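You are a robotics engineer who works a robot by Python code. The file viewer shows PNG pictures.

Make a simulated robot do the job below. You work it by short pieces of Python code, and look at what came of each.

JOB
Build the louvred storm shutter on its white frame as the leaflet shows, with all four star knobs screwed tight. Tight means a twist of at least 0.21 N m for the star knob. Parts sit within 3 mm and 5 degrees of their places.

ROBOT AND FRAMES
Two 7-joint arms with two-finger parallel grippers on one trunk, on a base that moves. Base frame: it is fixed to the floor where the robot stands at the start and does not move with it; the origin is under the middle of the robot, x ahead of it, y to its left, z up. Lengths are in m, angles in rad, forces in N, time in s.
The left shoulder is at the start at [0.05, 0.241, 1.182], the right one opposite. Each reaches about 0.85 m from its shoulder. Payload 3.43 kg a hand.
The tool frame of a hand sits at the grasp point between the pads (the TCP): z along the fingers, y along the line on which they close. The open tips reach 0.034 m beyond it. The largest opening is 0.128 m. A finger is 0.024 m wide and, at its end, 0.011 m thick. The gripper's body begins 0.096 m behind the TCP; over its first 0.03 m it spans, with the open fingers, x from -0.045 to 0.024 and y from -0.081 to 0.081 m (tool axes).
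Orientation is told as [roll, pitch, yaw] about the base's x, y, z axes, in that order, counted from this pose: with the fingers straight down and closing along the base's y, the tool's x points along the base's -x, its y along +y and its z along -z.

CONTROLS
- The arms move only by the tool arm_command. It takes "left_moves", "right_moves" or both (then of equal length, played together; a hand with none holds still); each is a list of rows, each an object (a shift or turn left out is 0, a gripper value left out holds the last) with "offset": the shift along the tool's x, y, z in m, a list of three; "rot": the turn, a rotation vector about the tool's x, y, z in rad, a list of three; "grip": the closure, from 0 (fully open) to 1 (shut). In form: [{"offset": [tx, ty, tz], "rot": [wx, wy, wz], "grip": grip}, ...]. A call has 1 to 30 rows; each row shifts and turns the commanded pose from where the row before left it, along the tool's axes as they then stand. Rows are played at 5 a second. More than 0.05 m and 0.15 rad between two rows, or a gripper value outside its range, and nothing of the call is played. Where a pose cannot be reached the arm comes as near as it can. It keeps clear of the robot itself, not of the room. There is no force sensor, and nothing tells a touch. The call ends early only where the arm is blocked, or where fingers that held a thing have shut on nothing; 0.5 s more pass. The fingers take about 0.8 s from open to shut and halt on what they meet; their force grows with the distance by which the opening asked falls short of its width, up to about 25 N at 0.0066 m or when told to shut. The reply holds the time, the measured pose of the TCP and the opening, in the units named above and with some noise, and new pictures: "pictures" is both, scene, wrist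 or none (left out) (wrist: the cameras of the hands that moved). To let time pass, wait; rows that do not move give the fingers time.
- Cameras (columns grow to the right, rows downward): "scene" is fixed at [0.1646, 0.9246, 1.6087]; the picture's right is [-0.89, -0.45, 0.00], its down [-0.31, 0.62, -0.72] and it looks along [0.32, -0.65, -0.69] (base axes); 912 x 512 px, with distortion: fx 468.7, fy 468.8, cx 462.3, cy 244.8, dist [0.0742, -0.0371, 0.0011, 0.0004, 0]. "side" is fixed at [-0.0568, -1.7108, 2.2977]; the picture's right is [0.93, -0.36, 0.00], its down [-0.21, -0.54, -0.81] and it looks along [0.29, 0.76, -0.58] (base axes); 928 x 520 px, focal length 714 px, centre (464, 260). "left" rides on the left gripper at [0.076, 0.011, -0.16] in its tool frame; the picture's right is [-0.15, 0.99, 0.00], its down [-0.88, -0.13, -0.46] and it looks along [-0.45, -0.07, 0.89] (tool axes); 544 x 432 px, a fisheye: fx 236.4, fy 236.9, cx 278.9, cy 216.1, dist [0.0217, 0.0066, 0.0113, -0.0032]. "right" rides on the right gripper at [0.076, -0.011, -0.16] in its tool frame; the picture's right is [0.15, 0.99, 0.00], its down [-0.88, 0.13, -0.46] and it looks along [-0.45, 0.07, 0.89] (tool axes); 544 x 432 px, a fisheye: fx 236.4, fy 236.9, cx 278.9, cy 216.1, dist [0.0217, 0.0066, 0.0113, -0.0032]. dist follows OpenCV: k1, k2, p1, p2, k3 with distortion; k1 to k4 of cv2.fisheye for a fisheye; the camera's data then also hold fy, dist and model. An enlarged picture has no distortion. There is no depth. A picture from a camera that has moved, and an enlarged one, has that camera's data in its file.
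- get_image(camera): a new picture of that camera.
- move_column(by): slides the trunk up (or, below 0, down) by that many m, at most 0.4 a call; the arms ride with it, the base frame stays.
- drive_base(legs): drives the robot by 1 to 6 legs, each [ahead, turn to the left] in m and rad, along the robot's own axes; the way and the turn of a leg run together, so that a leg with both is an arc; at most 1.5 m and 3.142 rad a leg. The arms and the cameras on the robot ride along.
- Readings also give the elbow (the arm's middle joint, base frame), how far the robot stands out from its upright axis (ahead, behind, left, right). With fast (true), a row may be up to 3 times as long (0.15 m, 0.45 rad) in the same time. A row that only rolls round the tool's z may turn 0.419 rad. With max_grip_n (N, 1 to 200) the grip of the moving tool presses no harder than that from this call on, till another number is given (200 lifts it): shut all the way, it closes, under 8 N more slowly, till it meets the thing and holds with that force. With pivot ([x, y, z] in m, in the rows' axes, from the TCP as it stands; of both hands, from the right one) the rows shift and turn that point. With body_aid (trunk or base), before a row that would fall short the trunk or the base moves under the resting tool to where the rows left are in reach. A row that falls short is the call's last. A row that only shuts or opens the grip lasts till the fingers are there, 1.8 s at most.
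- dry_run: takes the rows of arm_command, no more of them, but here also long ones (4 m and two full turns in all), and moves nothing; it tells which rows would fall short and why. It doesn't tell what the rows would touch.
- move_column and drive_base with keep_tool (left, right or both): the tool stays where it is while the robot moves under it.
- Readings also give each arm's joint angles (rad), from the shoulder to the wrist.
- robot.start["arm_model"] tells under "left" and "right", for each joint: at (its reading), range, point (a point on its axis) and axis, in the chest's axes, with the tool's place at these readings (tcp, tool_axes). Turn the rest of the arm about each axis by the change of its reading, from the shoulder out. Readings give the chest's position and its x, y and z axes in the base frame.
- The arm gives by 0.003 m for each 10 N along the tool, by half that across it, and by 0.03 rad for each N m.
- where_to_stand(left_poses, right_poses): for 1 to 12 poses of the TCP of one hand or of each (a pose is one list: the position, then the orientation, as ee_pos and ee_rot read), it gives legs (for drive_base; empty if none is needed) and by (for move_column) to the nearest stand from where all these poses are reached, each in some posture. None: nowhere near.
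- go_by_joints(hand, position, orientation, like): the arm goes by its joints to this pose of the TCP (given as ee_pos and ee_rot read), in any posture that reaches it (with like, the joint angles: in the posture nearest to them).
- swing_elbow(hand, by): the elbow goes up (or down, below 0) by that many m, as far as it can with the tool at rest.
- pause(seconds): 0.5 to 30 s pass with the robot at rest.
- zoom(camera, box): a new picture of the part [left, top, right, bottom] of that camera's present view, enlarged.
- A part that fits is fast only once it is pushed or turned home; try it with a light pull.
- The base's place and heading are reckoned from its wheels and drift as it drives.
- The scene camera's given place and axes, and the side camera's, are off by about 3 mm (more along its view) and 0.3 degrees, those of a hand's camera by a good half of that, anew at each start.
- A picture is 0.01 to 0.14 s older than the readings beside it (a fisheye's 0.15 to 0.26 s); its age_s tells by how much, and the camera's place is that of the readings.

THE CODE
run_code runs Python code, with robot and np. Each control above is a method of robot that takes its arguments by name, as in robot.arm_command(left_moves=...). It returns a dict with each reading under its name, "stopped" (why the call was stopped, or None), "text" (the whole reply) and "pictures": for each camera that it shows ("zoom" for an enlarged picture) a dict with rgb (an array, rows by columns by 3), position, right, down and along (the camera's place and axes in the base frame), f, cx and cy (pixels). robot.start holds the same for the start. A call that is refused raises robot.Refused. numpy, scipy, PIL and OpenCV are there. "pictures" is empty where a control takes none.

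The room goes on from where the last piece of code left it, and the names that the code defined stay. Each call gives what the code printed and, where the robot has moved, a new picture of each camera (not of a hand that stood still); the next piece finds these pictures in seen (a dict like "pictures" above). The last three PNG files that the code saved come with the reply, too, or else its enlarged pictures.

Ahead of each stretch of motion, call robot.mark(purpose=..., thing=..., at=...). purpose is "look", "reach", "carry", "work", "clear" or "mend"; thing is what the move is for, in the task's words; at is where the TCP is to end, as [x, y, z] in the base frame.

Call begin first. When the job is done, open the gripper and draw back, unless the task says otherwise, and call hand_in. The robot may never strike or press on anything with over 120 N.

Request:
begin()

```text
The code runs in /workdir/runs/start0.
time: 0.0
left_ee_pos: [0.3263, 0.1811, 1.1366]
left_ee_rot: [-0.001, 0.0, 0.003]
left_opening: 0.1281
left_joint angles: [2.011, 0.831, -1.384, 2.091, 2.1, -1.845, 1.365]
left_elbow: [0.2511, 0.4566, 1.2801]
right_ee_pos: [0.4105, -0.1597, 1.1072]
right_ee_rot: [-0.001, -0.002, 0.0]
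right_opening: 0.1278
right_joint angles: [1.677, 0.641, -1.171, 1.831, -1.353, 1.991, -1.887]
right_elbow: [0.3075, -0.413, 1.2152]
trunk travel left (down, up): [-0.353, 0.048]
robot x, y, heading: [0.001, 0.0035, -0.0]
stands out: [0.456, 0.28, 0.52, 0.48]
chest position: [-0.0005, 0.0007, 1.1816]
chest axes: [[1.0, 0.0, 0.0], [0.0, 1.0, 0.0], [0.0, 0.0, 1.0]]
at 0 s; pictures: scene, right, left, side
```

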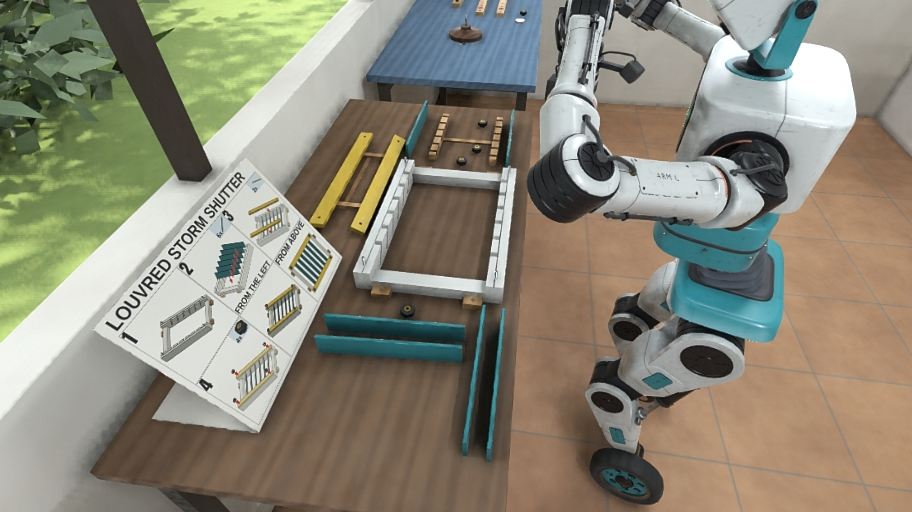

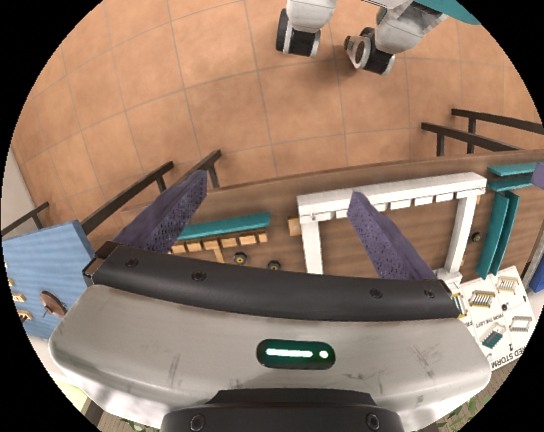

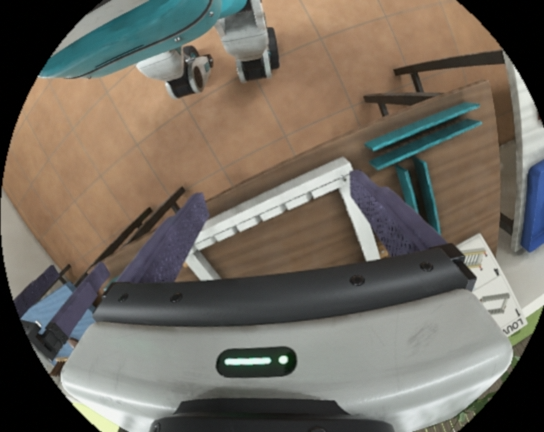

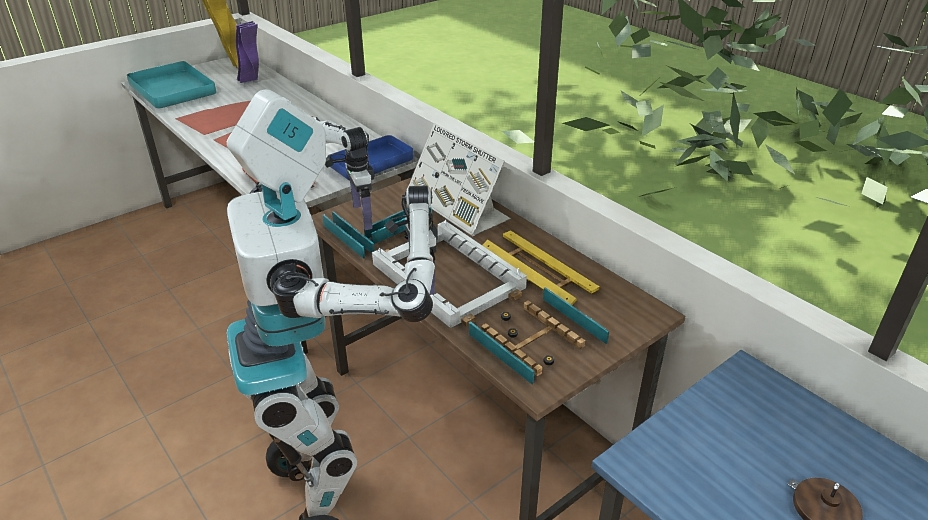

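```python
from PIL import Image
import cv2, json
print({k:v for k,v in robot.start.items() if k not in('pictures',)})
def Z(cam,box,name=None):
    r=robot.zoom(camera=cam,box=box)
    p=r['pictures']['zoom']
    if name: Image.fromarray(p['rgb']).save(name)
    return p
a=Z('scene',[90,150,350,440],'a.png')
print({k:(v if k!='rgb' else v.shape) for k,v in a.items()})
b=Z('scene',[190,165,310,305],'b.png')
c=Z('scene',[145,275,295,415],'c.png')
```

```text
{'stopped': None, 'text': 'time: 0.0\nleft_ee_pos: [0.3263, 0.1811, 1.1366]\nleft_ee_rot: [-0.001, 0.0, 0.003]\nleft_opening: 0.1281\nleft_joint angles: [2.011, 0.831, -1.384, 2.091, 2.1, -1.845, 1.365]\nleft_elbow: [0.2511, 0.4566, 1.2801]\nright_ee_pos: [0.4105, -0.1597, 1.1072]\nright_ee_rot: [-0.001, -0.002, 0.0]\nright_opening: 0.1278\nright_joint angles: [1.677, 0.641, -1.171, 1.831, -1.353, 1.991, -1.887]\nright_elbow: [0.3075, -0.413, 1.2152]\ntrunk travel left (down, up): [-0.353, 0.048]\nrobot x, y, heading: [0.001, 0.0035, -0.0]\nstands out: [0.456, 0.28, 0.52, 0.48]\nchest position: [-0.0005, 0.0007, 1.1816]\nchest axes: [[1.0, 0.0, 0.0], [0.0, 1.0, 0.0], [0.0, 0.0, 1.0]]', 'time': 0.0, 'left_ee_pos': [0.3263, 0.1811, 1.1366], 'left_ee_rot': [-0.001, 0.0, 0.003], 'left_opening': 0.1281, 'left_joint angles': [2.011, 0.831, -1.384, 2.091, 2.1, -1.845, 1.365], 'left_elbow': [0.2511, 0.4566, 1.2801], 'right_ee_pos': [0.4105, -0.1597, 1.1072], 'right_ee_rot': [-0.001, -0.002, 0.0], 'right_opening': 0.1278, 'right_joint angles': [1.677, 0.641, -1.171, 1.831, -1.353, 1.991, -1.887], 'right_elbow': [0.3075, -0.413, 1.2152], 'trunk travel left (down, up)': [-0.353, 0.048], 'robot x, y, heading': [0.001, 0.0035, -0.0], 'stands out': [0.456, 0.28, 0.52, 0.48], 'chest position': [-0.0005, 0.0007, 1.1816], 'chest axes':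 [[1.0, 0.0, 0.0], [0.0, 1.0, 0.0], [0.0, 0.0, 1.0]], 'arm_model': {'left': {'at': [2.01027, 0.8313, -1.38335, 2.09073, 2.10015, -1.84464, 1.36502], 'range': [[-1.15192, 2.96706], [-0.40143, 2.56563], [-2.56563, 2.56563], [0.03491, 2.51327], [-2.86234, 2.86234], [-2.00713, 2.00713], [-3.00197, 3.00197]], 'point': [[0.05, 0.1768, 0.0], [0.05, 0.2412, 0.0], [0.1067, 0.3099, 0.0267], [0.2506, 0.4569, 0.0984], [0.286, 0.3728, 0.1343], [0.3264, 0.1807, 0.1897], [0.3264, 0.1806, 0.1347]], 'axis': [[0.0, -1.0, 0.0], [-0.4254, 0.0, 0.905], [-0.6099, -0.7388, -0.2867], [0.5426, -0.1256, -0.8305], [-0.1983, 0.9417, -0.2719], [-0.9785, -0.2061, -0.0001], [-0.0005, 0.0016, 1.0]], 'slides': [False, False, False, False, False, False, False], 'tcp': [0.3265, 0.1803, -0.0463], 'tool_axes': [[-1.0, -0.0018, -0.0005], [-0.0018, 1.0, -0.0016], [0.0005, -0.0016, -1.0]]}, 'right': {'at': [1.67761, 0.64088, -1.17112, 1.83015, -1.3528, 1.99212, -1.88757], 'range': [[-1.15192, 2.96706], [-0.40143, 2.56563], [-2.56563, 2.56563], [0.03491, 2.51327], [-2.86234, 2.86234], [-2.00713, 2.00713], [-3.00197, 3.00197]], 'point': [[0.05, -0.1767, 0.0], [0.05, -0.2411, 0.0], [0.1241, -0.2968, 0.008], [0.3072, -0.4117, 0.0354], [0.3525, -0.3363, 0.0786], [0.4106, -0.1594, 0.162], [0.4106, -0.1594, 0.107]], 'axis': [[0.0, -1.0, 0.0], [0.1067, 0.0, -0.9943], [0.797, -0.5979, 0.0855], [-0.3297, -0.312, 0.8911], [0.2849, 0.867, 0.4089], [-0.9501, 0.312, 0.0004], [-0.0004, 0.0001, -1.0]], 'slides': [False, False, False, False, False, False, False], 'tcp': [0.4106, -0.1594, -0.074], 'tool_axes': [[-1.0, 0.0005, 0.0004], [0.0005, 1.0, 0.0001], [-0.0004, 0.0001, -1.0]]}}}
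{'position': array([0.1646, 0.9246, 1.6087]), 'right': array([-0.8945, -0.447 ,  0.    ]), 'down': array([-0.3087,  0.6178, -0.7232]), 'along': array([ 0.3233, -0.6469, -0.6906]), 'f': 841.0, 'cx': 835.9, 'cy': 169.0, 'age_s': 0.043, 'rgb': (514, 912, 3)}
at 0 s; pictures: a.png, b.png, c.png
```

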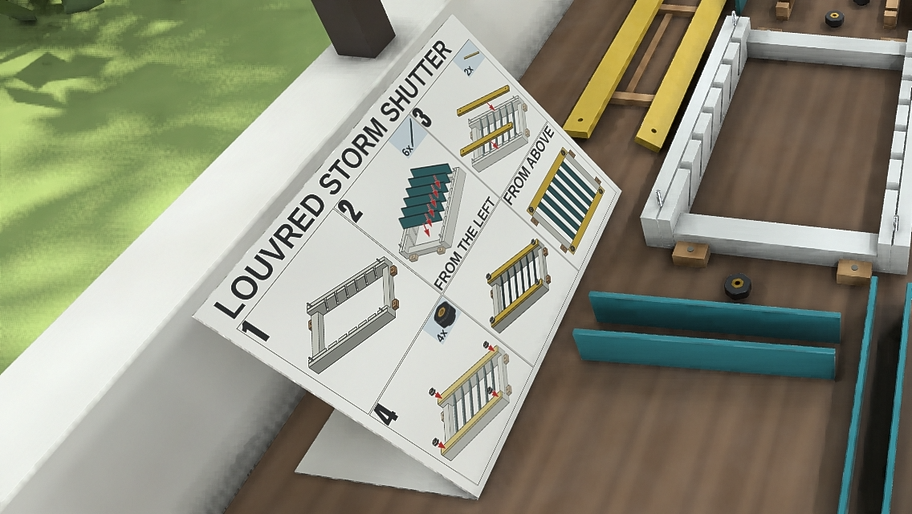

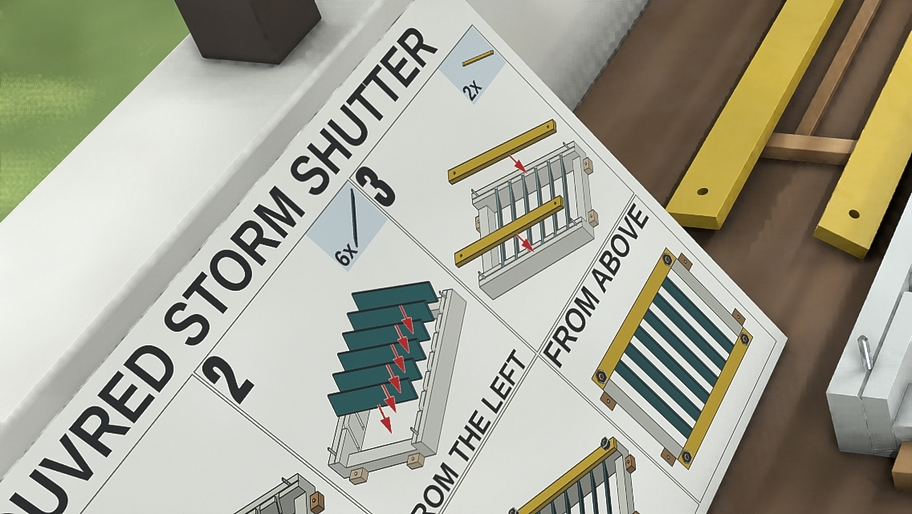

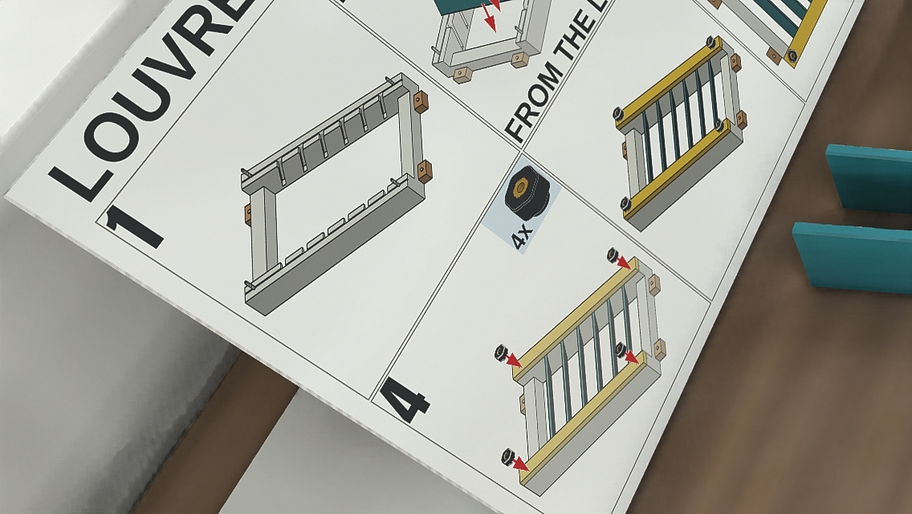

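```python
S1=Z('scene',[340,150,540,320],'a.png')
S2=Z('scene',[390,90,530,180],'b.png')
S3=Z('scene',[300,290,520,470],'c.png')
```

```text
at 0 s; pictures: a.png, b.png, c.png
```

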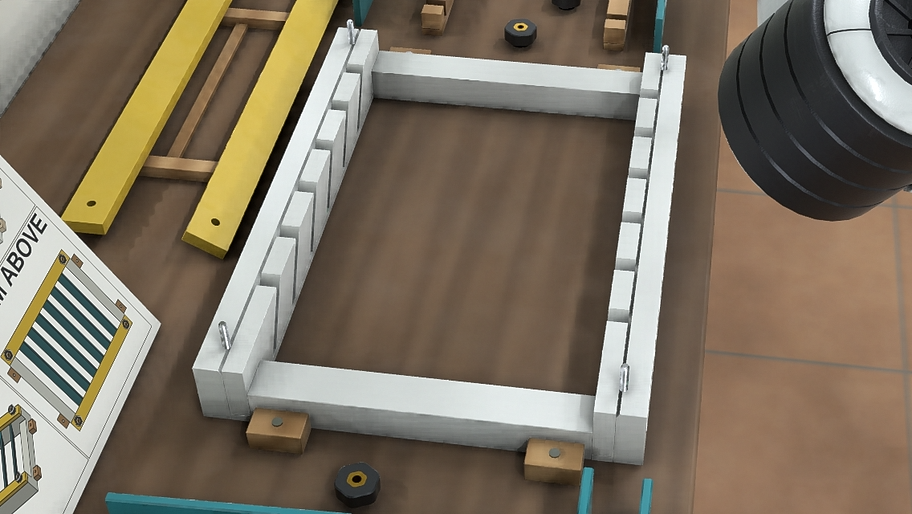

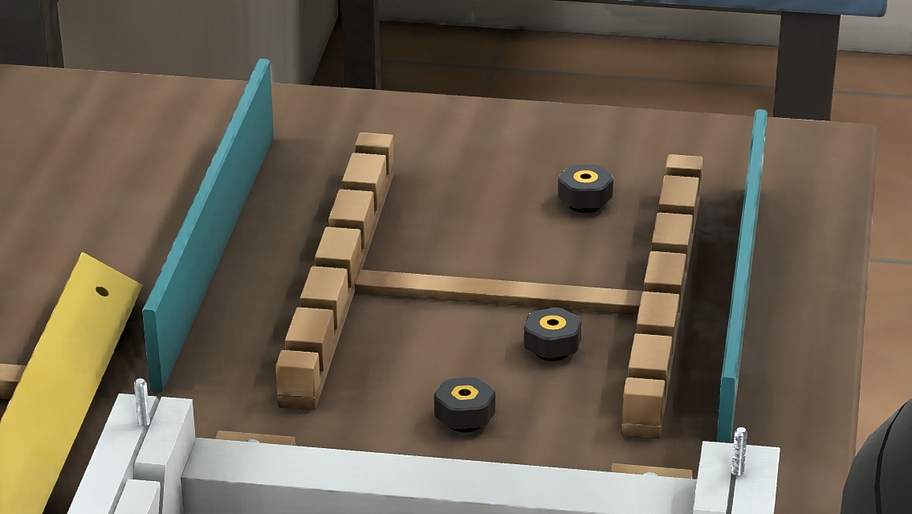

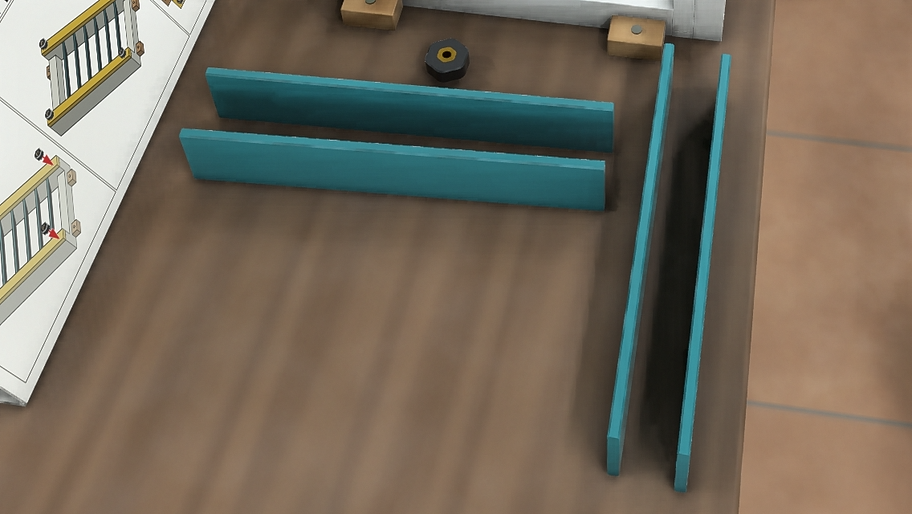

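```python
D1=Z('side',[365,215,535,330],'a.png')
D2=Z('side',[450,280,620,390],'b.png')
D3=Z('side',[400,118,520,238],'c.png')
```

```text
at 0 s; pictures: a.png, b.png, c.png
```

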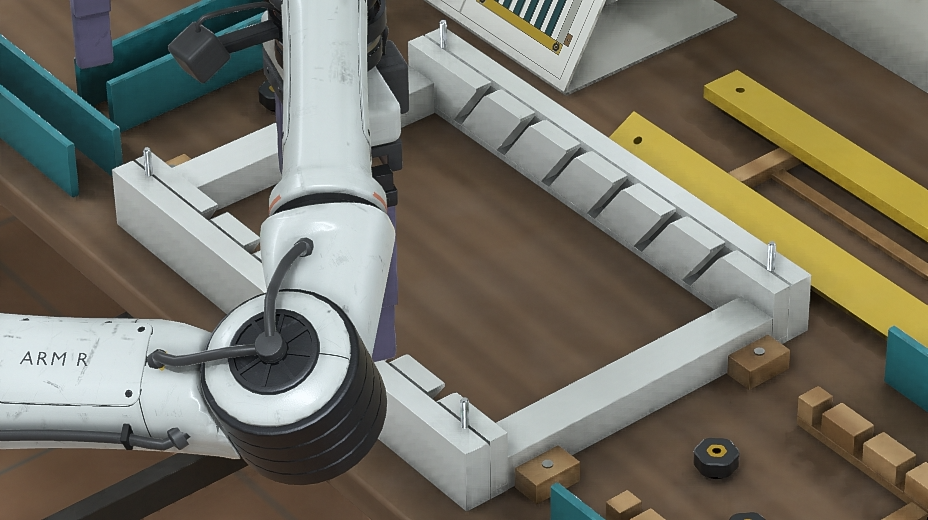

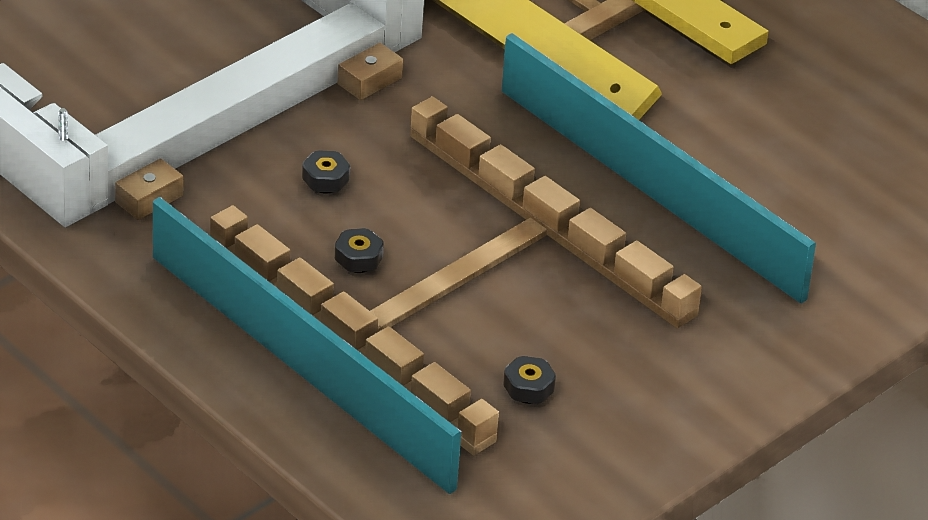

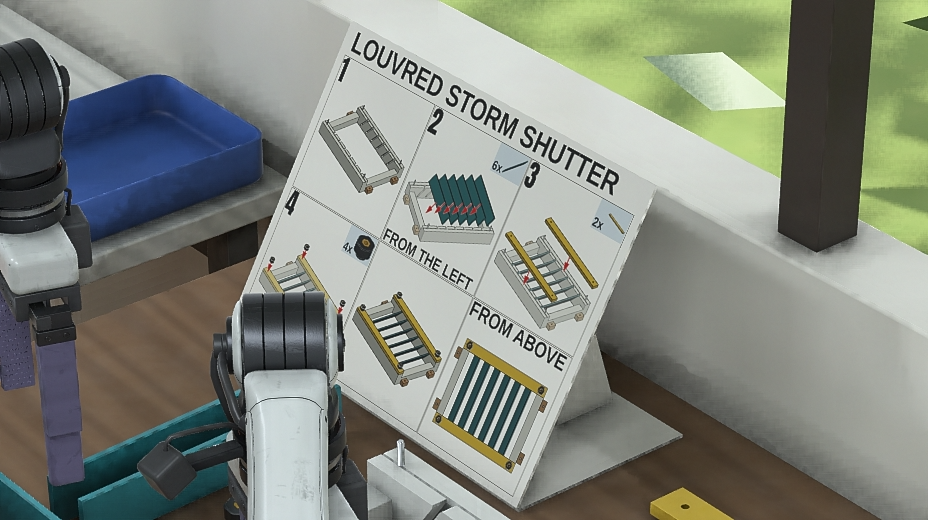

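```python
from scipy.spatial.transform import Rotation as Rot
from scipy.optimize import least_squares
np.set_printoptions(precision=4,suppress=True,linewidth=160)
def ray(p,u,v):
    d=np.array(p['along'])+np.array(p['right'])*(u-p['cx'])/p['f']+np.array(p['down'])*(v-p['cy'])/p['f']
    return np.array(p['position']),d/np.linalg.norm(d)
def proj(p,X):
    X=np.asarray(X,float)-np.array(p['position'])
    z=X@np.array(p['along'])
    return np.stack([p['cx']+p['f']*(X@np.array(p['right']))/z,p['cy']+p['f']*(X@np.array(p['down']))/z],-1)
def tri(*obs):
    A=np.zeros((3,3));b=np.zeros(3);rs=[]
    for p,u,v in obs:
        o,d=ray(p,u,v);M=np.eye(3)-np.outer(d,d);A+=M;b+=M@o;rs.append((o,M))
    X=np.linalg.solve(A,b)
    return X,np.array([np.linalg.norm(M@(X-o)) for o,M in rs])*1000
def onz(p,u,v,z):
    o,d=ray(p,u,v);return o+d*(z-o[2])/d[2]
for n,o in dict(
 studFL=[(S1,222,324),(D1,443,22)],
 studFR=[(S1,350,21),(D1,772,243)],
 studNL=[(S1,625,367),(D1,146,150)],
 studNR=[(S1,666,46),(D1,464,399)],
 k1=[(S2,464.5,392),(D2,326,163.5)],
 k2=[(S2,552.5,322),(D2,359,242.5)],
 k3=[(S2,585,176),(D2,530,372)],
 cFL=[(S1,193,369),(D1,441,29)],
 cNL=[(S1,647,418),(D1,112,169)],
 cNR=[(S1,686,55),(D1,467,461)],
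 cFR=[(S1,337,28),(D1,811,275)],
 h1=[(S1,215,222),(D1,637.5,140)],
 h2=[(S1,91,203),(D1,740,90)],
 h1b=[(S2,102,291),(D2,615,88)],
 s5a=[(S2,264,60),(D2,812,243)],
 s5b=[(S2,149,310),(D2,510,36)],
 s6a=[(S2,761,111),(D2,457,433)],
 s6b=[(S2,729,378),(D2,158,200)],
 s5bb=[(S2,157,392),(D2,507,92)],
 tab=[(S2,877,126),(D2,507,92)],
).items(): print(n,*tri(*o))
print(S1['f'],S2['f'],D1['f'])
print({k:(v if k!='rgb' else v.shape) for k,v in robot.start['pictures']['left'].items()})
```

```text
studFL [0.6775 0.3827 0.8923] [2.8477 2.8477]
studFR [0.7997 0.01   0.8925] [2.6193 2.6193]
studNL [0.4034 0.2936 0.8927] [2.3287 2.3287]
studNR [ 0.526  -0.0791  0.8935] [1.8809 1.8809]
k1 [ 0.6958 -0.1291  0.8349] [2.2226 2.2226]
k2 [ 0.6838 -0.2098  0.8346] [2.0235 2.0235]
k3 [ 0.7335 -0.3592  0.8341] [1.8176 1.8176]
cFL [0.6862 0.4109 0.8675] [2.0322 2.0322]
cNL [0.3789 0.3106 0.8698] [2.9171 2.9171]
cNR [ 0.5168 -0.1112  0.8665] [1.0321 1.0321]
cFR [ 0.8257 -0.0059  0.8677] [2.1116 2.1116]
h1 [0.792  0.2445 0.8362] [2.7561 2.7561]
h2 [0.8953 0.2748 0.8406] [2.7118 2.7118]
h1b [ 0.9144 -0.1283  0.8357] [2.525 2.525]
s5a [ 0.9372 -0.3475  0.8656] [2.6814 2.6814]
s5b [ 0.8541 -0.083   0.8654] [2.3913 2.3913]
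s6a [ 0.6519 -0.4195  0.8654] [1.913 1.913]
s6b [ 0.5629 -0.1568  0.8658] [2.3919 2.3919]
s5bb [ 0.8547 -0.0835  0.8156] [2.8857 2.8857]
tab [ 0.6366 -0.3184  0.9803] [101.9828 101.9828]
1420.4 2701.1 3230.1
{'position': array([0.2494, 0.1924, 1.295 ]), 'right': array([ 0.1453,  0.9894, -0.0021]), 'down': array([ 0.8803, -0.1284,  0.4568]), 'along': array([ 0.4516, -0.0682, -0.8896]), 'f': 236.4, 'cx': 278.9, 'cy': 216.1, 'fy': 236.9, 'dist': array([ 0.0217,  0.0066,  0.0113, -0.0032]), 'model': 'fisheye', 'age_s': 0.194, 'rgb': (432, 544, 3)}
at 0 s; pictures: none, as the robot has not moved
```

```python
def crop(p,box,s,name,grid=None):
    x0,y0,x1,y1=box
    im=cv2.resize(p['rgb'][y0:y1,x0:x1],None,fx=s,fy=s,interpolation=cv2.INTER_CUBIC)
    q=dict(p);q['rgb']=im;q['f']=p['f']*s;q['cx']=(p['cx']-x0+0.5)*s-0.5;q['cy']=(p['cy']-y0+0.5)*s-0.5
    if name: Image.fromarray(im).save(name)
    return q
D4=Z('side',[440,215,530,295],'a.png');print(D4['f'])
R1=Z('right',[290,160,490,290],'b.png');print(R1['f'],R1['rgb'].shape)
L1=Z('left',[185,145,385,290],'c.png');print(L1['f'])
```

```text
4643.2
455.9 (544, 544, 3)
586.7
at 0 s; pictures: a.png, b.png, c.png
```

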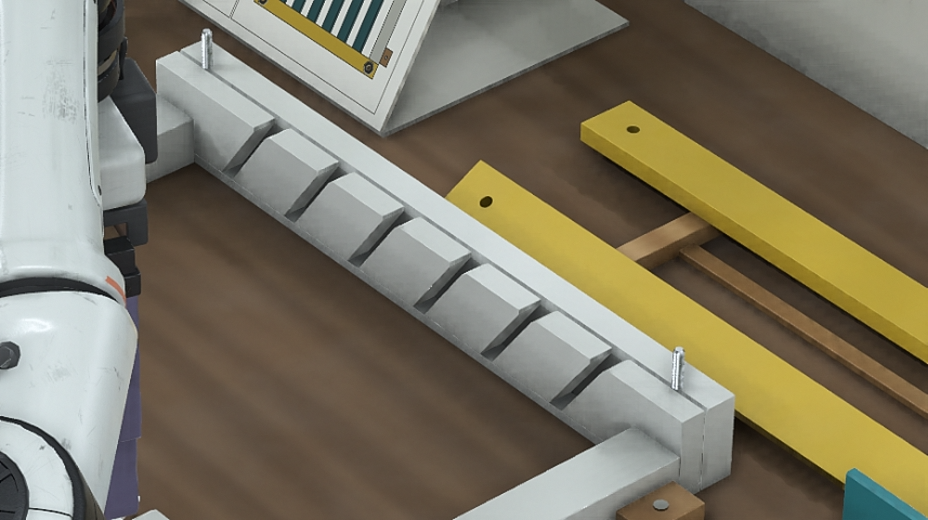

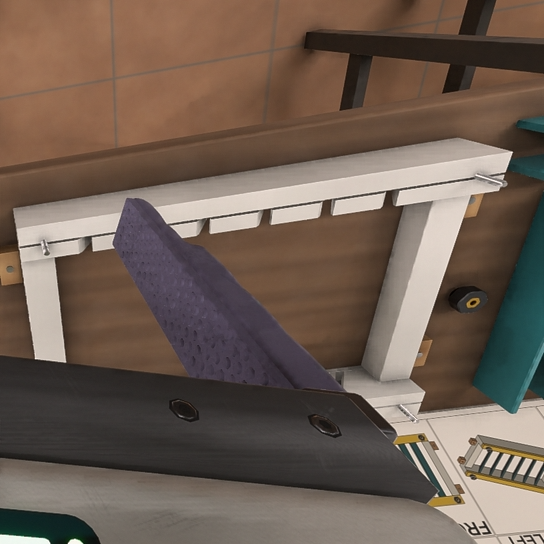

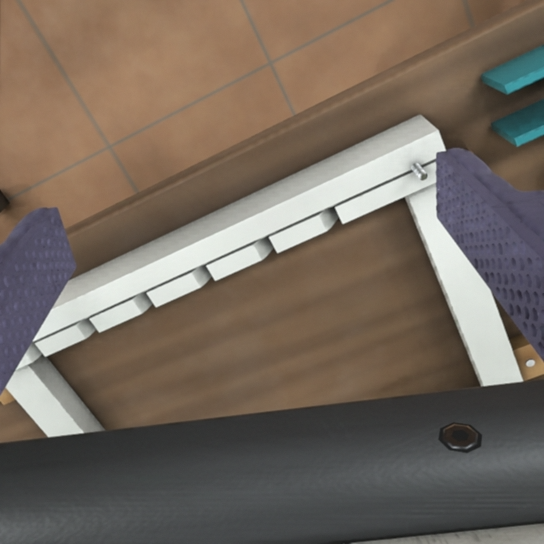

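```python
th=np.radians(18.17)
U=np.array([np.cos(th),np.sin(th),0]);V=np.array([-np.sin(th),np.cos(th),0]);W=np.array([0,0,1.])
C=np.array([0.60165,0.1518,0.0])
def F(u,v,z): return C+U*u+V*v+W*z
def toF(X): X=np.asarray(X)-C; return np.array([X@U,X@V,X@W])
for n,o in dict(
 cFL=[(S1,193,369),(D1,441,29)],
 cFLi=[(S1,243,373),(D1,409,41)],
 cFRi=[(S1,378,30),(D1,775,293)],
 cFR=[(S1,337,28),(D1,811,275)],
 cNL=[(S1,647,418),(D1,112,169)],
 cNR=[(S1,686,55),(D1,467,461)],
 cNRi=[(S1,645,53),(D1,508,434)],
).items():
    X,e=tri(*o);print(n,toF(X),e)
def rect(p,O,A,B,ar,br,res,name=None,grid=0.01):
    a=np.arange(ar[0],ar[1],res);b=np.arange(br[1],br[0],-res)
    aa,bb=np.meshgrid(a,b)
    P=O+aa[...,None]*A+bb[...,None]*B
    uv=proj(p,P).astype(np.float32)
    im=cv2.remap(p['rgb'],uv[...,0],uv[...,1],cv2.INTER_CUBIC)
    if grid:
        ov=im.copy()
        for g in np.arange(np.ceil(ar[0]/grid),ar[1]/grid):
            x=int(round((g*grid-ar[0])/res));cv2.line(ov,(x,0),(x,im.shape[0]),(255,0,0),1);cv2.putText(im,'%d'%round(g*grid*1000),(x+1,10),0,0.35,(255,255,0),1)
        for g in np.arange(np.ceil(br[0]/grid),br[1]/grid):
            y=int(round((br[1]-g*grid)/res));cv2.line(ov,(0,y),(im.shape[1],y),(255,0,0),1);cv2.putText(im,'%d'%round(g*grid*1000),(0,y-1),0,0.35,(255,255,0),1)
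        im=cv2.addWeighted(im,0.75,ov,0.25,0)
    if name: Image.fromarray(im).save(name)
    return im
print(toF(onz(D4,157,60,0.8675)),toF(onz(D4,683,421,0.8675)),toF(onz(D4,735,395,0.8675)))
ui=toF(onz(D4,683,421,0.8675))[0]
rect(D4,F(ui,0,0),-V,W,(-0.22,0.0),(0.80,0.90),0.0002,'a.png');
rect(D4,F(ui,0,0),-V,W,(0,0.22),(0.80,0.90),0.0002,'b.png');
```

```text
cFL [0.1611 0.2198 0.8675] [2.0322 2.0322]
cFLi [0.1256 0.219  0.8695] [3.6651 3.6651]
cFRi [ 0.1254 -0.2207  0.8692] [3.0779 3.0779]
cFR [ 0.1637 -0.2197  0.8677] [2.1116 2.1116]
cNL [-0.1621  0.2204  0.8698] [2.9171 2.9171]
cNR [-0.1627 -0.2234  0.8665] [1.0321 1.0321]
cNRi [-0.1247 -0.2201  0.8678] [1.8972 1.8972]
[0.1314 0.2223 0.8675] [ 0.131  -0.2177  0.8675] [ 0.1667 -0.2184  0.8675]
at 0 s; pictures: a.png, b.png
```

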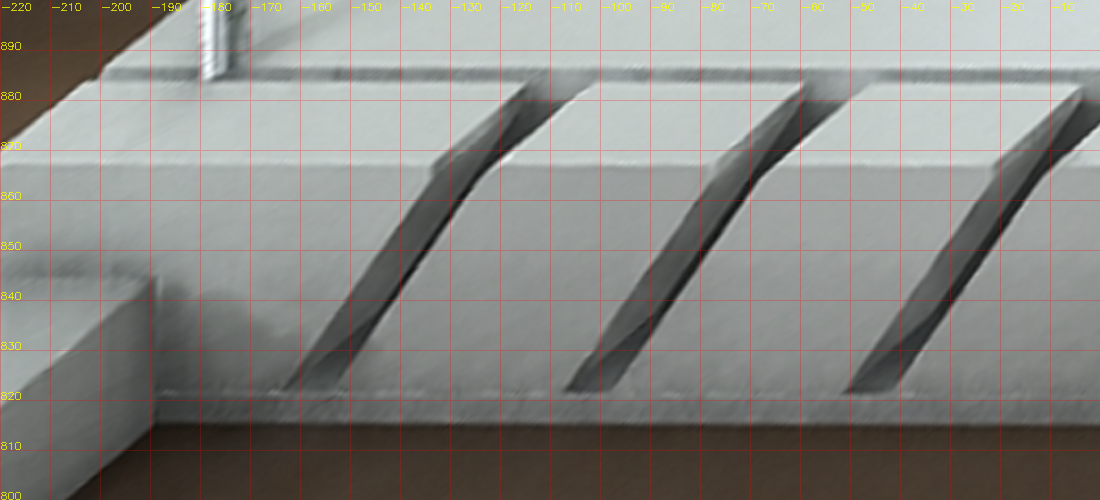

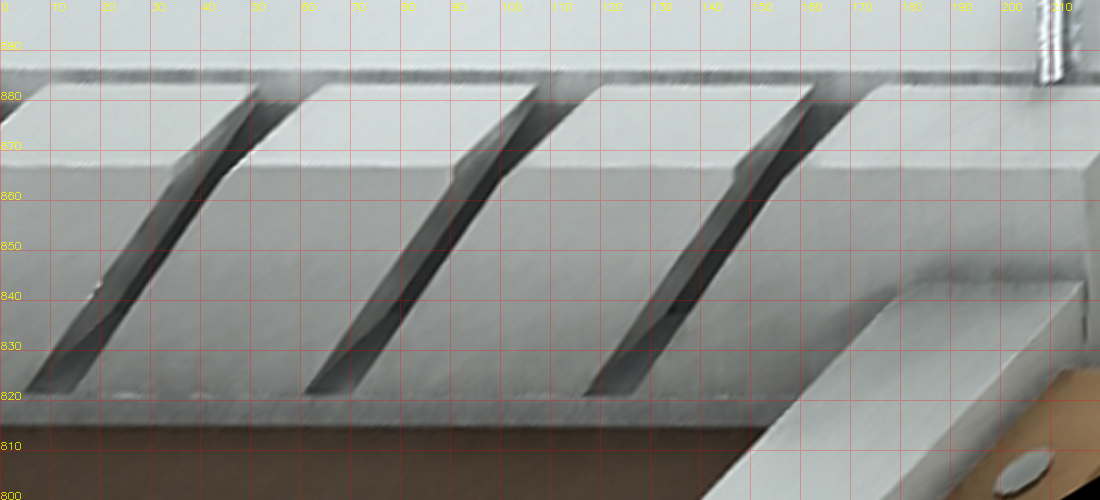

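```python
S5=Z('scene',[480,200,800,512],'a.png')
D5=Z('side',[215,270,560,520],'b.png')
D6=Z('side',[315,195,425,265],'c.png')
for n,(p,u,v) in dict(e1=(S3,775,2),e2=(S3,738,510),e3=(S2,877,126),e4=(S1,693,512)).items(): print(n,toF(onz(p,u,v,0.815)))
```

```text
e1 [-0.2022  0.1743  0.815 ]
e2 [-0.2031  0.5557  0.815 ]
e3 [-0.1997 -0.6446  0.815 ]
e4 [-0.2028  0.2552  0.815 ]
at 0 s; pictures: a.png, b.png, c.png
```

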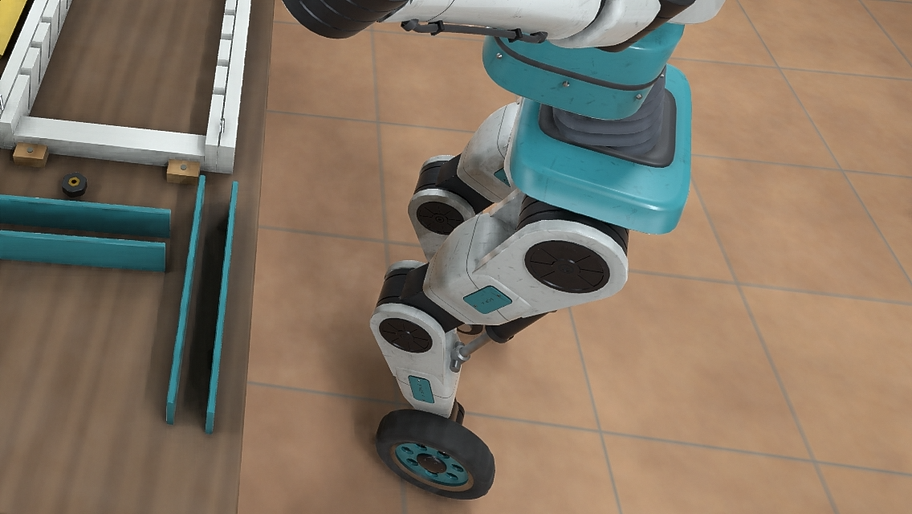

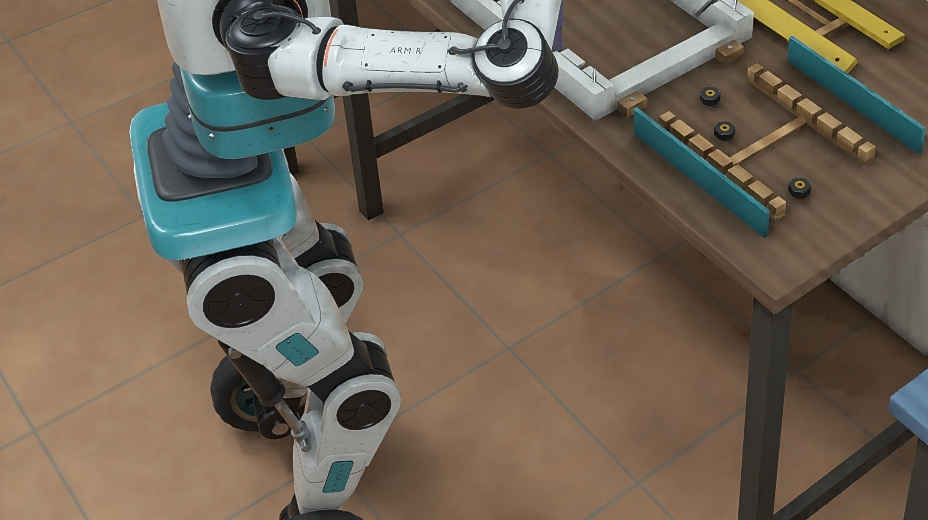

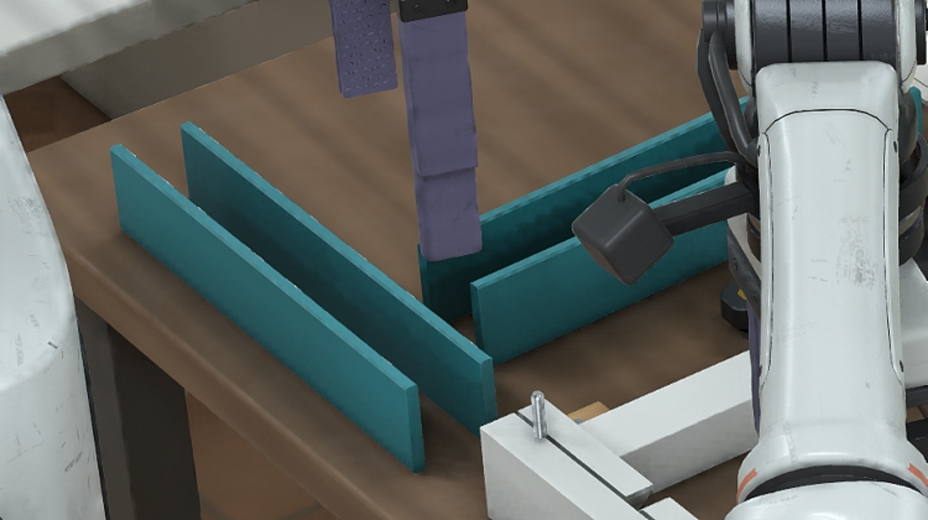

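```python
def mir(p):
    q=dict(p);M=np.array([1,-1,1.])
    for k in('position','right','down','along'): q[k]=np.array(p[k])*M
    return q
D5m=mir(D5)
for n,o in dict(hip=[(S5,567,266),(D5m,239,301)],knee=[(S5,405,335),(D5m,364,409)],pelvF=[(S5,516,180),(D5m,293,222)],pelvB=[(S5,672,222),(D5m,160,250)],waistF=[(S5,498,55),(D5m,330,112)],waistB=[(S5,639,97),(D5m,212,135)]).items(): print(n,*tri(*o))
zt=0.8655
for n,(a,b) in dict(s1=((S3,207,70),(S3,613,104)),s2=((S3,181,131),(S3,605,163)),s3=((S3,669,45),(S3,614,437)),s4=((S3,726,55),(S3,683,453)),s5=((S2,264,60),(S2,149,310)),s6=((S2,761,111),(S2,729,378))).items():
    A=toF(onz(*a,zt));B=toF(onz(*b,zt));print(n,A,B,(A+B)/2,np.linalg.norm(A-B),np.degrees(np.arctan2(*(A-B)[1::-1])))
print(toF(tri((S3,669,45),(D6,487,361))[0]),toF(tri((S3,614,437),(D6,186,123))[0]),toF(tri((S3,726,55),(D6,413,387))[0]),toF(tri((S3,683,453),(D6,115,146))[0]))
print('k0',toF(onz(S3,446,54,0.8345)))
AM=robot.start['arm_model']
def fk(h,q):
    m=AM[h];R=np.eye(3);t=np.zeros(3);pts=[]
    for i in range(7):
        p=np.array(m['point'][i]);a=np.array(m['axis'][i]);a=a/np.linalg.norm(a)
        pts.append(R@p+t)
        Ri=cv2.Rodrigues(a*(q[i]-m['at'][i]))[0]
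        t=t+R@(p-Ri@p);R=R@Ri
    return R@np.array(m['tcp'])+t,R@np.array(m['tool_axes']).T,pts
for h in('left','right'):
    q=np.array(AM[h]['at']);out=[]
    for e in (0.035,0.2,0.4,0.6,0.8,1,1.5,2,2.5):
        q[3]=e;_,_,p=fk(h,q);out.append(np.linalg.norm(p[5]-p[1]))
    print(h,np.array(out))
print(toF([0,0,0]))
```

```text
hip [-0.0426  0.2015  0.743 ] [1.0152 1.0152]
knee [0.102  0.2014 0.4451] [1.0151 1.0151]
pelvF [0.0501 0.1721 0.833 ] [0.179 0.179]
pelvB [-0.1282  0.1516  0.8272] [1.4982 1.4982]
waistF [0.1228 0.1682 1.0092] [1.8045 1.8045]
waistB [-0.0304  0.139   0.9891] [1.4996 1.4996]
s1 [0.1806 0.3366 0.8655] [-0.0984  0.3243  0.8655] [0.0411 0.3305 0.8655] 0.279179503669055 2.5119882545483687
s2 [0.1796 0.3873 0.8655] [-0.0999  0.3713  0.8655] [0.0398 0.3793 0.8655] 0.2799332601596714 3.2853429926239057
s3 [-0.1297  0.2688  0.8655] [-0.1309  0.5467  0.8655] [-0.1303  0.4077  0.8655] 0.27793006981644774 -89.76975139787926
s4 [-0.1697  0.2718  0.8655] [-0.1693  0.5499  0.8655] [-0.1695  0.4109  0.8655] 0.278126699641868 -90.08023795497624
s5 [ 0.1604 -0.5756  0.8655] [ 0.1641 -0.2989  0.8655] [ 0.1622 -0.4373  0.8655] 0.27674592574395424 -90.76412714379194
s6 [-0.1321 -0.5562  0.8655] [-0.1351 -0.2794  0.8655] [-0.1336 -0.4178  0.8655] 0.2767743068904163 -89.3650257137756
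[-0.1271  0.268   0.8666] [-0.1278  0.5463  0.8679] [-0.1669  0.2715  0.8671] [-0.1667  0.5498  0.868 ]
k0 [0.0301 0.2753 0.8345]
left [0.6105 0.6108 0.6057 0.5945 0.5773 0.5544 0.4736 0.3633 0.2305]
right [0.6106 0.6109 0.6058 0.5945 0.5774 0.5545 0.4736 0.3633 0.2305]
[-0.619   0.0434  0.    ]
at 0 s; pictures: none, as the robot has not moved
```

```python
R0=np.diag([-1.,1,-1])
def rpy2R(r): return Rot.from_euler('xyz',r).as_matrix()@R0
def R2rpy(R): return Rot.from_matrix(R@R0).as_euler('xyz')
def Rz(a): return Rot.from_euler('z',a).as_matrix()
def RF(yaw=0,tilt=0,lean=0):
    # yaw (deg) from the frame's u; tilt about u; lean about tool y (fingers toward tool -x for lean>0)
    return Rz(th)@Rot.from_euler('x',tilt,degrees=True).as_matrix()@Rz(np.radians(yaw))@Rot.from_euler('y',-lean,degrees=True).as_matrix()@R0
def fkJ(h,q):
    m=AM[h];R=np.eye(3);t=np.zeros(3);pts=[];ax=[]
    for i in range(7):
        p=np.array(m['point'][i]);a=np.array(m['axis'][i]);a=a/np.linalg.norm(a)
        pts.append(R@p+t);ax.append(R@a)
        Ri=cv2.Rodrigues(a*(q[i]-m['at'][i]))[0]
        t=t+R@(p-Ri@p);R=R@Ri
    P=R@np.array(m['tcp'])+t;ax=np.array(ax);pts=np.array(pts)
    J=np.vstack([np.cross(ax,P-pts).T,ax.T])
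    return P,R@np.array(m['tool_axes']).T,pts,J
def ik(h,P,R,chest,hd,q0=None,it=60):
    Pl=Rz(-hd)@(P-chest);Rl=Rz(-hd)@R
    q=np.array(AM[h]['at'] if q0 is None else q0,float);rg=np.array(AM[h]['range'])
    for k in range(it):
        p,r,pts,J=fkJ(h,q)
        e=np.r_[Pl-p,0.3*cv2.Rodrigues(Rl@r.T)[0].ravel()];J=J.copy();J[3:]*=0.3
        Ji=J.T@np.linalg.inv(J@J.T+1e-4*np.eye(6))
        g=0.3*(np.exp(-(q-rg[:,0]).clip(-0.2)/0.2)-np.exp(-(rg[:,1]-q).clip(-0.2)/0.2))
        dq=Ji@e+((np.eye(7)-Ji@J)@g if k<it-8 else 0)
        dq*=min(1,0.25/np.abs(dq).max());q=q+dq;q[3]=max(q[3],0.15)
    p,r,pts,J=fkJ(h,q)
    mg=np.minimum(q-rg[:,0],rg[:,1]-q)
    return q,np.linalg.norm(p-Pl),mg.min(),int(mg.argmin())+1,Rz(hd)@pts[3]+chest
tasks=[('left','s1',F(.041,.33,.866),RF(2.5)),('left','s2',F(.04,.379,.866),RF(3)),('left','s3',F(-.129,.408,.866),RF(90)),('left','s3-',F(-.129,.408,.866),RF(-90)),('left','s4',F(-.168,.41,.866),RF(90)),('left','s4up',F(-.168,.41,.96),RF(90))]
for i in range(6):
    for h in('left','right'):
        if (h=='left' and i<4) or (h=='right' and i>3):
            tasks.append((h,'slot%d'%i,F(0,.127-.056*i,.865),RF(0,35)))
            tasks.append((h,'slotup%d'%i,F(0,.127-.056*i-.05,.935),RF(0,35)))
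tasks+=[('right','s5',F(.162,-.437,.866),RF(-90)),('right','s6',F(-.134,-.418,.866),RF(-90)),('right','s6up',F(-.134,-.418,.96),RF(-90)),('right','railN',F(.21,-.165,.86),RF(0)),('right','railF',F(.317,-.17,.86),RF(0)),('right','putN',F(-.144,0,.90),RF(0)),('right','putF',F(.144,0,.90),RF(0)),
 ('right','NR',F(-.144,-.196,.92),RF(-90)),('right','FR',F(.144,-.196,.92),RF(-90)),('right','NL',F(-.144,.196,.92),RF(-90)),('left','NL',F(-.144,.196,.92),RF(0)),('left','FL',F(.144,.196,.92),RF(0))]
def test(u,v,dh,z=1.18,ts=None):
    print('stand',u,v,dh,z)
    for h,n,P,R in ts or tasks:
        q,e,m,j,el=ik(h,P,R,F(u,v,z),th+np.radians(dh));print('  ',h,n,q.round(2),'err %.3f margin %.2f j%d'%(e,m,j),toF(el).round(2))
test(-.45,0,0)
```

```text
stand -0.45 0 0 1.18
code9:28: RuntimeWarning: divide by zero encountered in scalar divide
  dq*=min(1,0.25/np.abs(dq).max());q=q+dq;q[3]=max(q[3],0.15)
   left s1 [ 1.5   0.97 -1.72  1.59  1.53 -1.37  0.67] err 0.000 margin 0.64 j6 [-0.21  0.49  1.16]
   left s2 [ 1.49  1.05 -1.7   1.53  1.54 -1.37  0.54] err 0.000 margin 0.64 j6 [-0.23  0.5   1.16]
   left s3 [ 1.44  1.58 -1.72  2.14  1.42 -1.34  2.15] err 0.000 margin 0.37 j4 [-0.38  0.55  1.17]
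   left s3- [ 1.34  1.58 -1.62  2.14  1.42 -1.34 -0.99] err 0.000 margin 0.37 j4 [-0.38  0.55  1.17]
   left s4 [ 1.4   1.7  -1.72  2.26  1.39 -1.32  2.15] err 0.000 margin 0.26 j4 [-0.42  0.55  1.18]
   left s4up [ 1.53  1.74 -1.47  2.29  1.62 -1.61  2.12] err 0.000 margin 0.22 j4 [-0.43  0.55  1.18]
   left slot0 [ 1.67  0.05 -2.11  1.43  1.61 -1.66  1.33] err 0.000 margin 0.35 j6 [-0.09  0.24  1.2 ]
   left slotup0 [ 1.83 -0.09 -2.09  1.34  1.81 -1.71  1.29] err 0.000 margin 0.30 j6 [-0.1   0.2   1.25]
   left slot1 [ 1.62 -0.11 -2.07  1.25  1.64 -1.7   1.32] err 0.000 margin 0.29 j2 [-0.09  0.19  1.19]
   left slotup1 [ 1.77 -0.25 -2.05  1.12  1.81 -1.78  1.26] err 0.000 margin 0.15 j2 [-0.11  0.15  1.23]
   left slot2 [ 1.55 -0.27 -2.01  1.01  1.6  -1.78  1.27] err 0.000 margin 0.13 j2 [-0.11  0.14  1.16]
   left slotup2 [ 1.66 -0.44 -1.97  0.81  1.71 -1.89  1.18] err 0.000 margin -0.04 j2 [-0.13  0.09  1.2 ]
   left slot3 [ 1.41 -0.48 -1.88  0.65  1.42 -1.88  1.14] err 0.000 margin -0.08 j2 [-0.14  0.08  1.13]
   left slotup3 [ 1.45 -0.84 -1.88  0.15  1.38 -1.94  0.82] err 0.023 margin -0.44 j2 [-0.21 -0.    1.15]
   right slot4 [ 1.04  0.82 -1.26  1.77 -1.52  1.09 -2.35] err 0.000 margin 0.65 j7 [-0.2  -0.45  1.07]
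   right slotup4 [ 1.14  0.96 -1.18  1.82 -1.36  1.23 -2.4 ] err 0.000 margin 0.61 j7 [-0.22 -0.48  1.11]
   right slot5 [ 0.99  0.94 -1.2   1.75 -1.43  1.13 -2.5 ] err 0.000 margin 0.50 j7 [-0.23 -0.48  1.08]
   right slotup5 [ 1.08  1.07 -1.11  1.78 -1.29  1.28 -2.55] err 0.000 margin 0.46 j7 [-0.25 -0.5   1.11]
   right s5 [ 1.41  0.58 -1.49  0.51 -1.63  1.45 -1.64] err 0.000 margin 0.48 j4 [-0.13 -0.4   1.14]
   right s6 [ 1.15  1.61 -1.44  2.14 -1.71  1.32 -1.02] err 0.000 margin 0.38 j4 [-0.39 -0.55  1.18]
   right s6up [ 1.31  1.65 -1.27  2.17 -1.53  1.6  -1.04] err 0.000 margin 0.34 j4 [-0.4  -0.55  1.19]
   right railN [ 1.43 -0.11 -1.52  0.15 -1.64  1.42 -3.01] err 0.044 margin -0.01 j7 [-0.1  -0.19  1.14]
   right railF [ 1.5  -0.4  -1.42  0.15 -1.64  1.33 -3.42] err 0.298 margin -0.42 j7 [-0.12 -0.1   1.16]
   right putN [ 1.64  0.22 -1.78  2.04 -1.6   1.37 -1.33] err 0.000 margin 0.48 j4 [-0.09 -0.29  1.2 ]
   right putF [ 1.51 -0.14 -1.62  0.57 -1.57  1.49 -2.43] err 0.000 margin 0.27 j2 [-0.1  -0.18  1.16]
   right NR [ 1.63  0.98 -1.73  2.39 -1.63  1.47 -0.16] err 0.000 margin 0.12 j4 [-0.21 -0.49  1.19]
   right FR [ 1.59  0.43 -1.69  1.06 -1.5   1.48 -0.95] err 0.000 margin 0.53 j6 [-0.11 -0.35  1.18]
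   right NL [ 1.57 -0.4  -1.65  1.32 -1.56  1.5   0.14] err 0.000 margin 0.00 j2 [-0.12 -0.1   1.18]
   left NL [ 1.7   0.97 -1.81  2.39  1.52 -1.43  1.41] err 0.000 margin 0.12 j4 [-0.21  0.49  1.2 ]
   left FL [ 1.62  0.43 -1.75  1.06  1.69 -1.45  0.62] err 0.000 margin 0.56 j6 [-0.11  0.35  1.19]
at 0 s; pictures: none, as the robot has not moved
```

```python
FULL={c:robot.start['pictures'][c] for c in('scene','side','left','right')}
def projfull(p,X):
    X=np.asarray(X,float)-p['position'];x=np.array([X@p['right'],X@p['down'],X@p['along']])
    if p.get('model')=='fisheye':
        r=np.hypot(x[0],x[1]);t=np.arctan2(r,x[2]);k=p['dist'];td=t*(1+k[0]*t**2+k[1]*t**4+k[2]*t**6+k[3]*t**8)
        return np.array([p['cx']+p['f']*td*x[0]/r,p['cy']+p['fy']*td*x[1]/r])
    K=np.array([[p['f'],0,p['cx']],[0,p.get('fy',p['f']),p['cy']],[0,0,1]])
    return cv2.projectPoints(x[None],np.zeros(3),np.zeros(3),K,np.array(p.get('dist',np.zeros(5)),float))[0].ravel()
def ZA(cam,X,mag=6,name=None):
    if cam in('left','right'): FULL[cam]=robot.get_image(camera=cam)['pictures'][cam]
    p=FULL[cam];c=projfull(p,X);H,Wd=p['rgb'].shape[:2]
    w=Wd/mag/2;h=(w if cam in('left','right') else H/mag/2)
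    c=np.clip(c,[w,h],[Wd-w,H-h])
    q=Z(cam,[int(round(c[0]-w)),int(round(c[1]-h)),int(round(c[0]+w)),int(round(c[1]+h))],name);q['cam']=cam
    return q
r=robot.get_image(camera='left');print(r['text'])
A1=ZA('scene',F(-.1,.2,.86),6,'a.png')
A2=ZA('right',F(-.144,-.18,.87),6,'b.png')
A3=ZA('left',F(-.144,.16,.87),6,'c.png')
print(A1['f'],A2['f'],A3['f'])
for i in range(4):
    p=robot.get_image(camera='left')['pictures']['left'];print(p['position'],p['along'],p['right'])
test(-.45,-.11,0)
```

```text
taken
2818.5 1337.2 1311.7
[0.2494 0.1924 1.295 ] [ 0.4516 -0.0682 -0.8896] [ 0.1453  0.9894 -0.0021]
[0.2494 0.1924 1.295 ] [ 0.4516 -0.0682 -0.8896] [ 0.1453  0.9894 -0.0021]
[0.2494 0.1924 1.295 ] [ 0.4516 -0.0682 -0.8896] [ 0.1453  0.9894 -0.0021]
[0.2494 0.1924 1.295 ] [ 0.4516 -0.0682 -0.8896] [ 0.1453  0.9894 -0.0021]
stand -0.45 -0.11 0 1.18
   left s1 [ 1.48  1.11 -1.68  1.41  1.56 -1.37  0.35] err 0.000 margin 0.64 j6 [-0.25  0.4   1.16]
   left s2 [ 1.47  1.14 -1.68  1.29  1.58 -1.37  0.21] err 0.000 margin 0.64 j6 [-0.25  0.4   1.16]
   left s3 [ 1.44  1.69 -1.71  1.87  1.51 -1.31  1.75] err 0.000 margin 0.65 j4 [-0.42  0.44  1.18]
   left s3- [ 1.36  1.69 -1.63  1.87  1.51 -1.3  -1.39] err 0.000 margin 0.65 j4 [-0.42  0.44  1.18]
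   left s4 [ 1.42  1.82 -1.71  1.97  1.49 -1.29  1.73] err 0.000 margin 0.54 j4 [-0.46  0.44  1.19]
   left s4up [ 1.4   1.86 -1.39  2.    1.62 -1.57  1.72] err 0.000 margin 0.44 j6 [-0.47  0.43  1.2 ]
   left slot0 [ 1.69  0.38 -2.13  1.66  1.46 -1.63  1.27] err 0.000 margin 0.37 j6 [-0.11  0.23  1.21]
   left slotup0 [ 1.89  0.23 -2.15  1.64  1.7  -1.65  1.27] err 0.000 margin 0.35 j6 [-0.11  0.19  1.27]
   left slot1 [ 1.69  0.21 -2.12  1.56  1.54 -1.64  1.32] err 0.000 margin 0.37 j6 [-0.09  0.18  1.21]
   left slotup1 [ 1.87  0.07 -2.13  1.51  1.77 -1.67  1.29] err 0.000 margin 0.34 j6 [-0.1   0.14  1.26]
   left slot2 [ 1.67  0.05 -2.1   1.42  1.61 -1.66  1.33] err 0.000 margin 0.35 j6 [-0.09  0.13  1.2 ]
   left slotup2 [ 1.83 -0.09 -2.09  1.34  1.81 -1.71  1.29] err 0.000 margin 0.29 j6 [-0.1   0.09  1.25]
   left slot3 [ 1.62 -0.11 -2.07  1.24  1.64 -1.71  1.32] err 0.000 margin 0.29 j2 [-0.09  0.08  1.19]
   left slotup3 [ 1.76 -0.26 -2.04  1.11  1.8  -1.79  1.26] err 0.000 margin 0.15 j2 [-0.11  0.04  1.23]
   right slot4 [ 1.11  0.54 -1.35  1.69 -1.67  1.05 -2.11] err 0.000 margin 0.82 j4 [-0.15 -0.49  1.06]
   right slotup4 [ 1.21  0.69 -1.28  1.81 -1.52  1.16 -2.13] err 0.000 margin 0.71 j4 [-0.16 -0.53  1.1 ]
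   right slot5 [ 1.08  0.69 -1.31  1.75 -1.6   1.07 -2.22] err 0.000 margin 0.77 j4 [-0.18 -0.53  1.06]
   right slotup5 [ 1.18  0.83 -1.23  1.83 -1.44  1.19 -2.26] err 0.000 margin 0.68 j4 [-0.19 -0.57  1.1 ]
   right s5 [ 1.43  0.56 -1.57  0.83 -1.61  1.44 -1.29] err 0.000 margin 0.57 j6 [-0.13 -0.5   1.14]
   right s6 [ 1.25  1.36 -1.53  2.3  -1.81  1.41 -0.61] err 0.000 margin 0.21 j4 [-0.32 -0.65  1.15]
   right s6up [ 1.61  1.38 -1.54  2.34 -1.52  1.61 -0.61] err 0.000 margin 0.17 j4 [-0.32 -0.65  1.18]
   right railN [ 1.44 -0.39 -1.49  0.15 -1.67  1.4  -2.95] err 0.121 margin 0.01 j2 [-0.12 -0.22  1.15]
   right railF [ 1.5  -0.58 -1.43  0.15 -1.63  1.33 -3.32] err 0.331 margin -0.32 j7 [-0.15 -0.17  1.17]
   right putN [ 1.58 -0.12 -1.72  1.68 -1.57  1.42 -1.34] err 0.000 margin 0.28 j2 [-0.09 -0.29  1.18]
   right putF [ 1.5  -0.69 -1.53  0.15 -1.64  1.46 -2.7 ] err 0.134 margin -0.29 j2 [-0.17 -0.14  1.16]
   right NR [ 1.69  0.53 -1.78  2.25 -1.58  1.39  0.13] err 0.000 margin 0.27 j4 [-0.12 -0.49  1.21]
   right FR [ 1.58  0.16 -1.69  0.9  -1.49  1.49 -0.83] err 0.000 margin 0.52 j6 [-0.09 -0.38  1.18]
   right NL [ 1.49 -0.92 -1.6   0.43 -1.62  1.54 -0.22] err 0.000 margin -0.52 j2 [-0.23 -0.09  1.17]
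   left NL [ 1.59  1.4  -1.68  2.38  1.5  -1.5   0.98] err 0.000 margin 0.14 j4 [-0.33  0.43  1.18]
   left FL [ 1.61  0.63 -1.74  1.05  1.67 -1.46  0.41] err 0.000 margin 0.55 j6 [-0.14  0.3   1.19]
at 0 s; pictures: a.png, b.png, c.png
```

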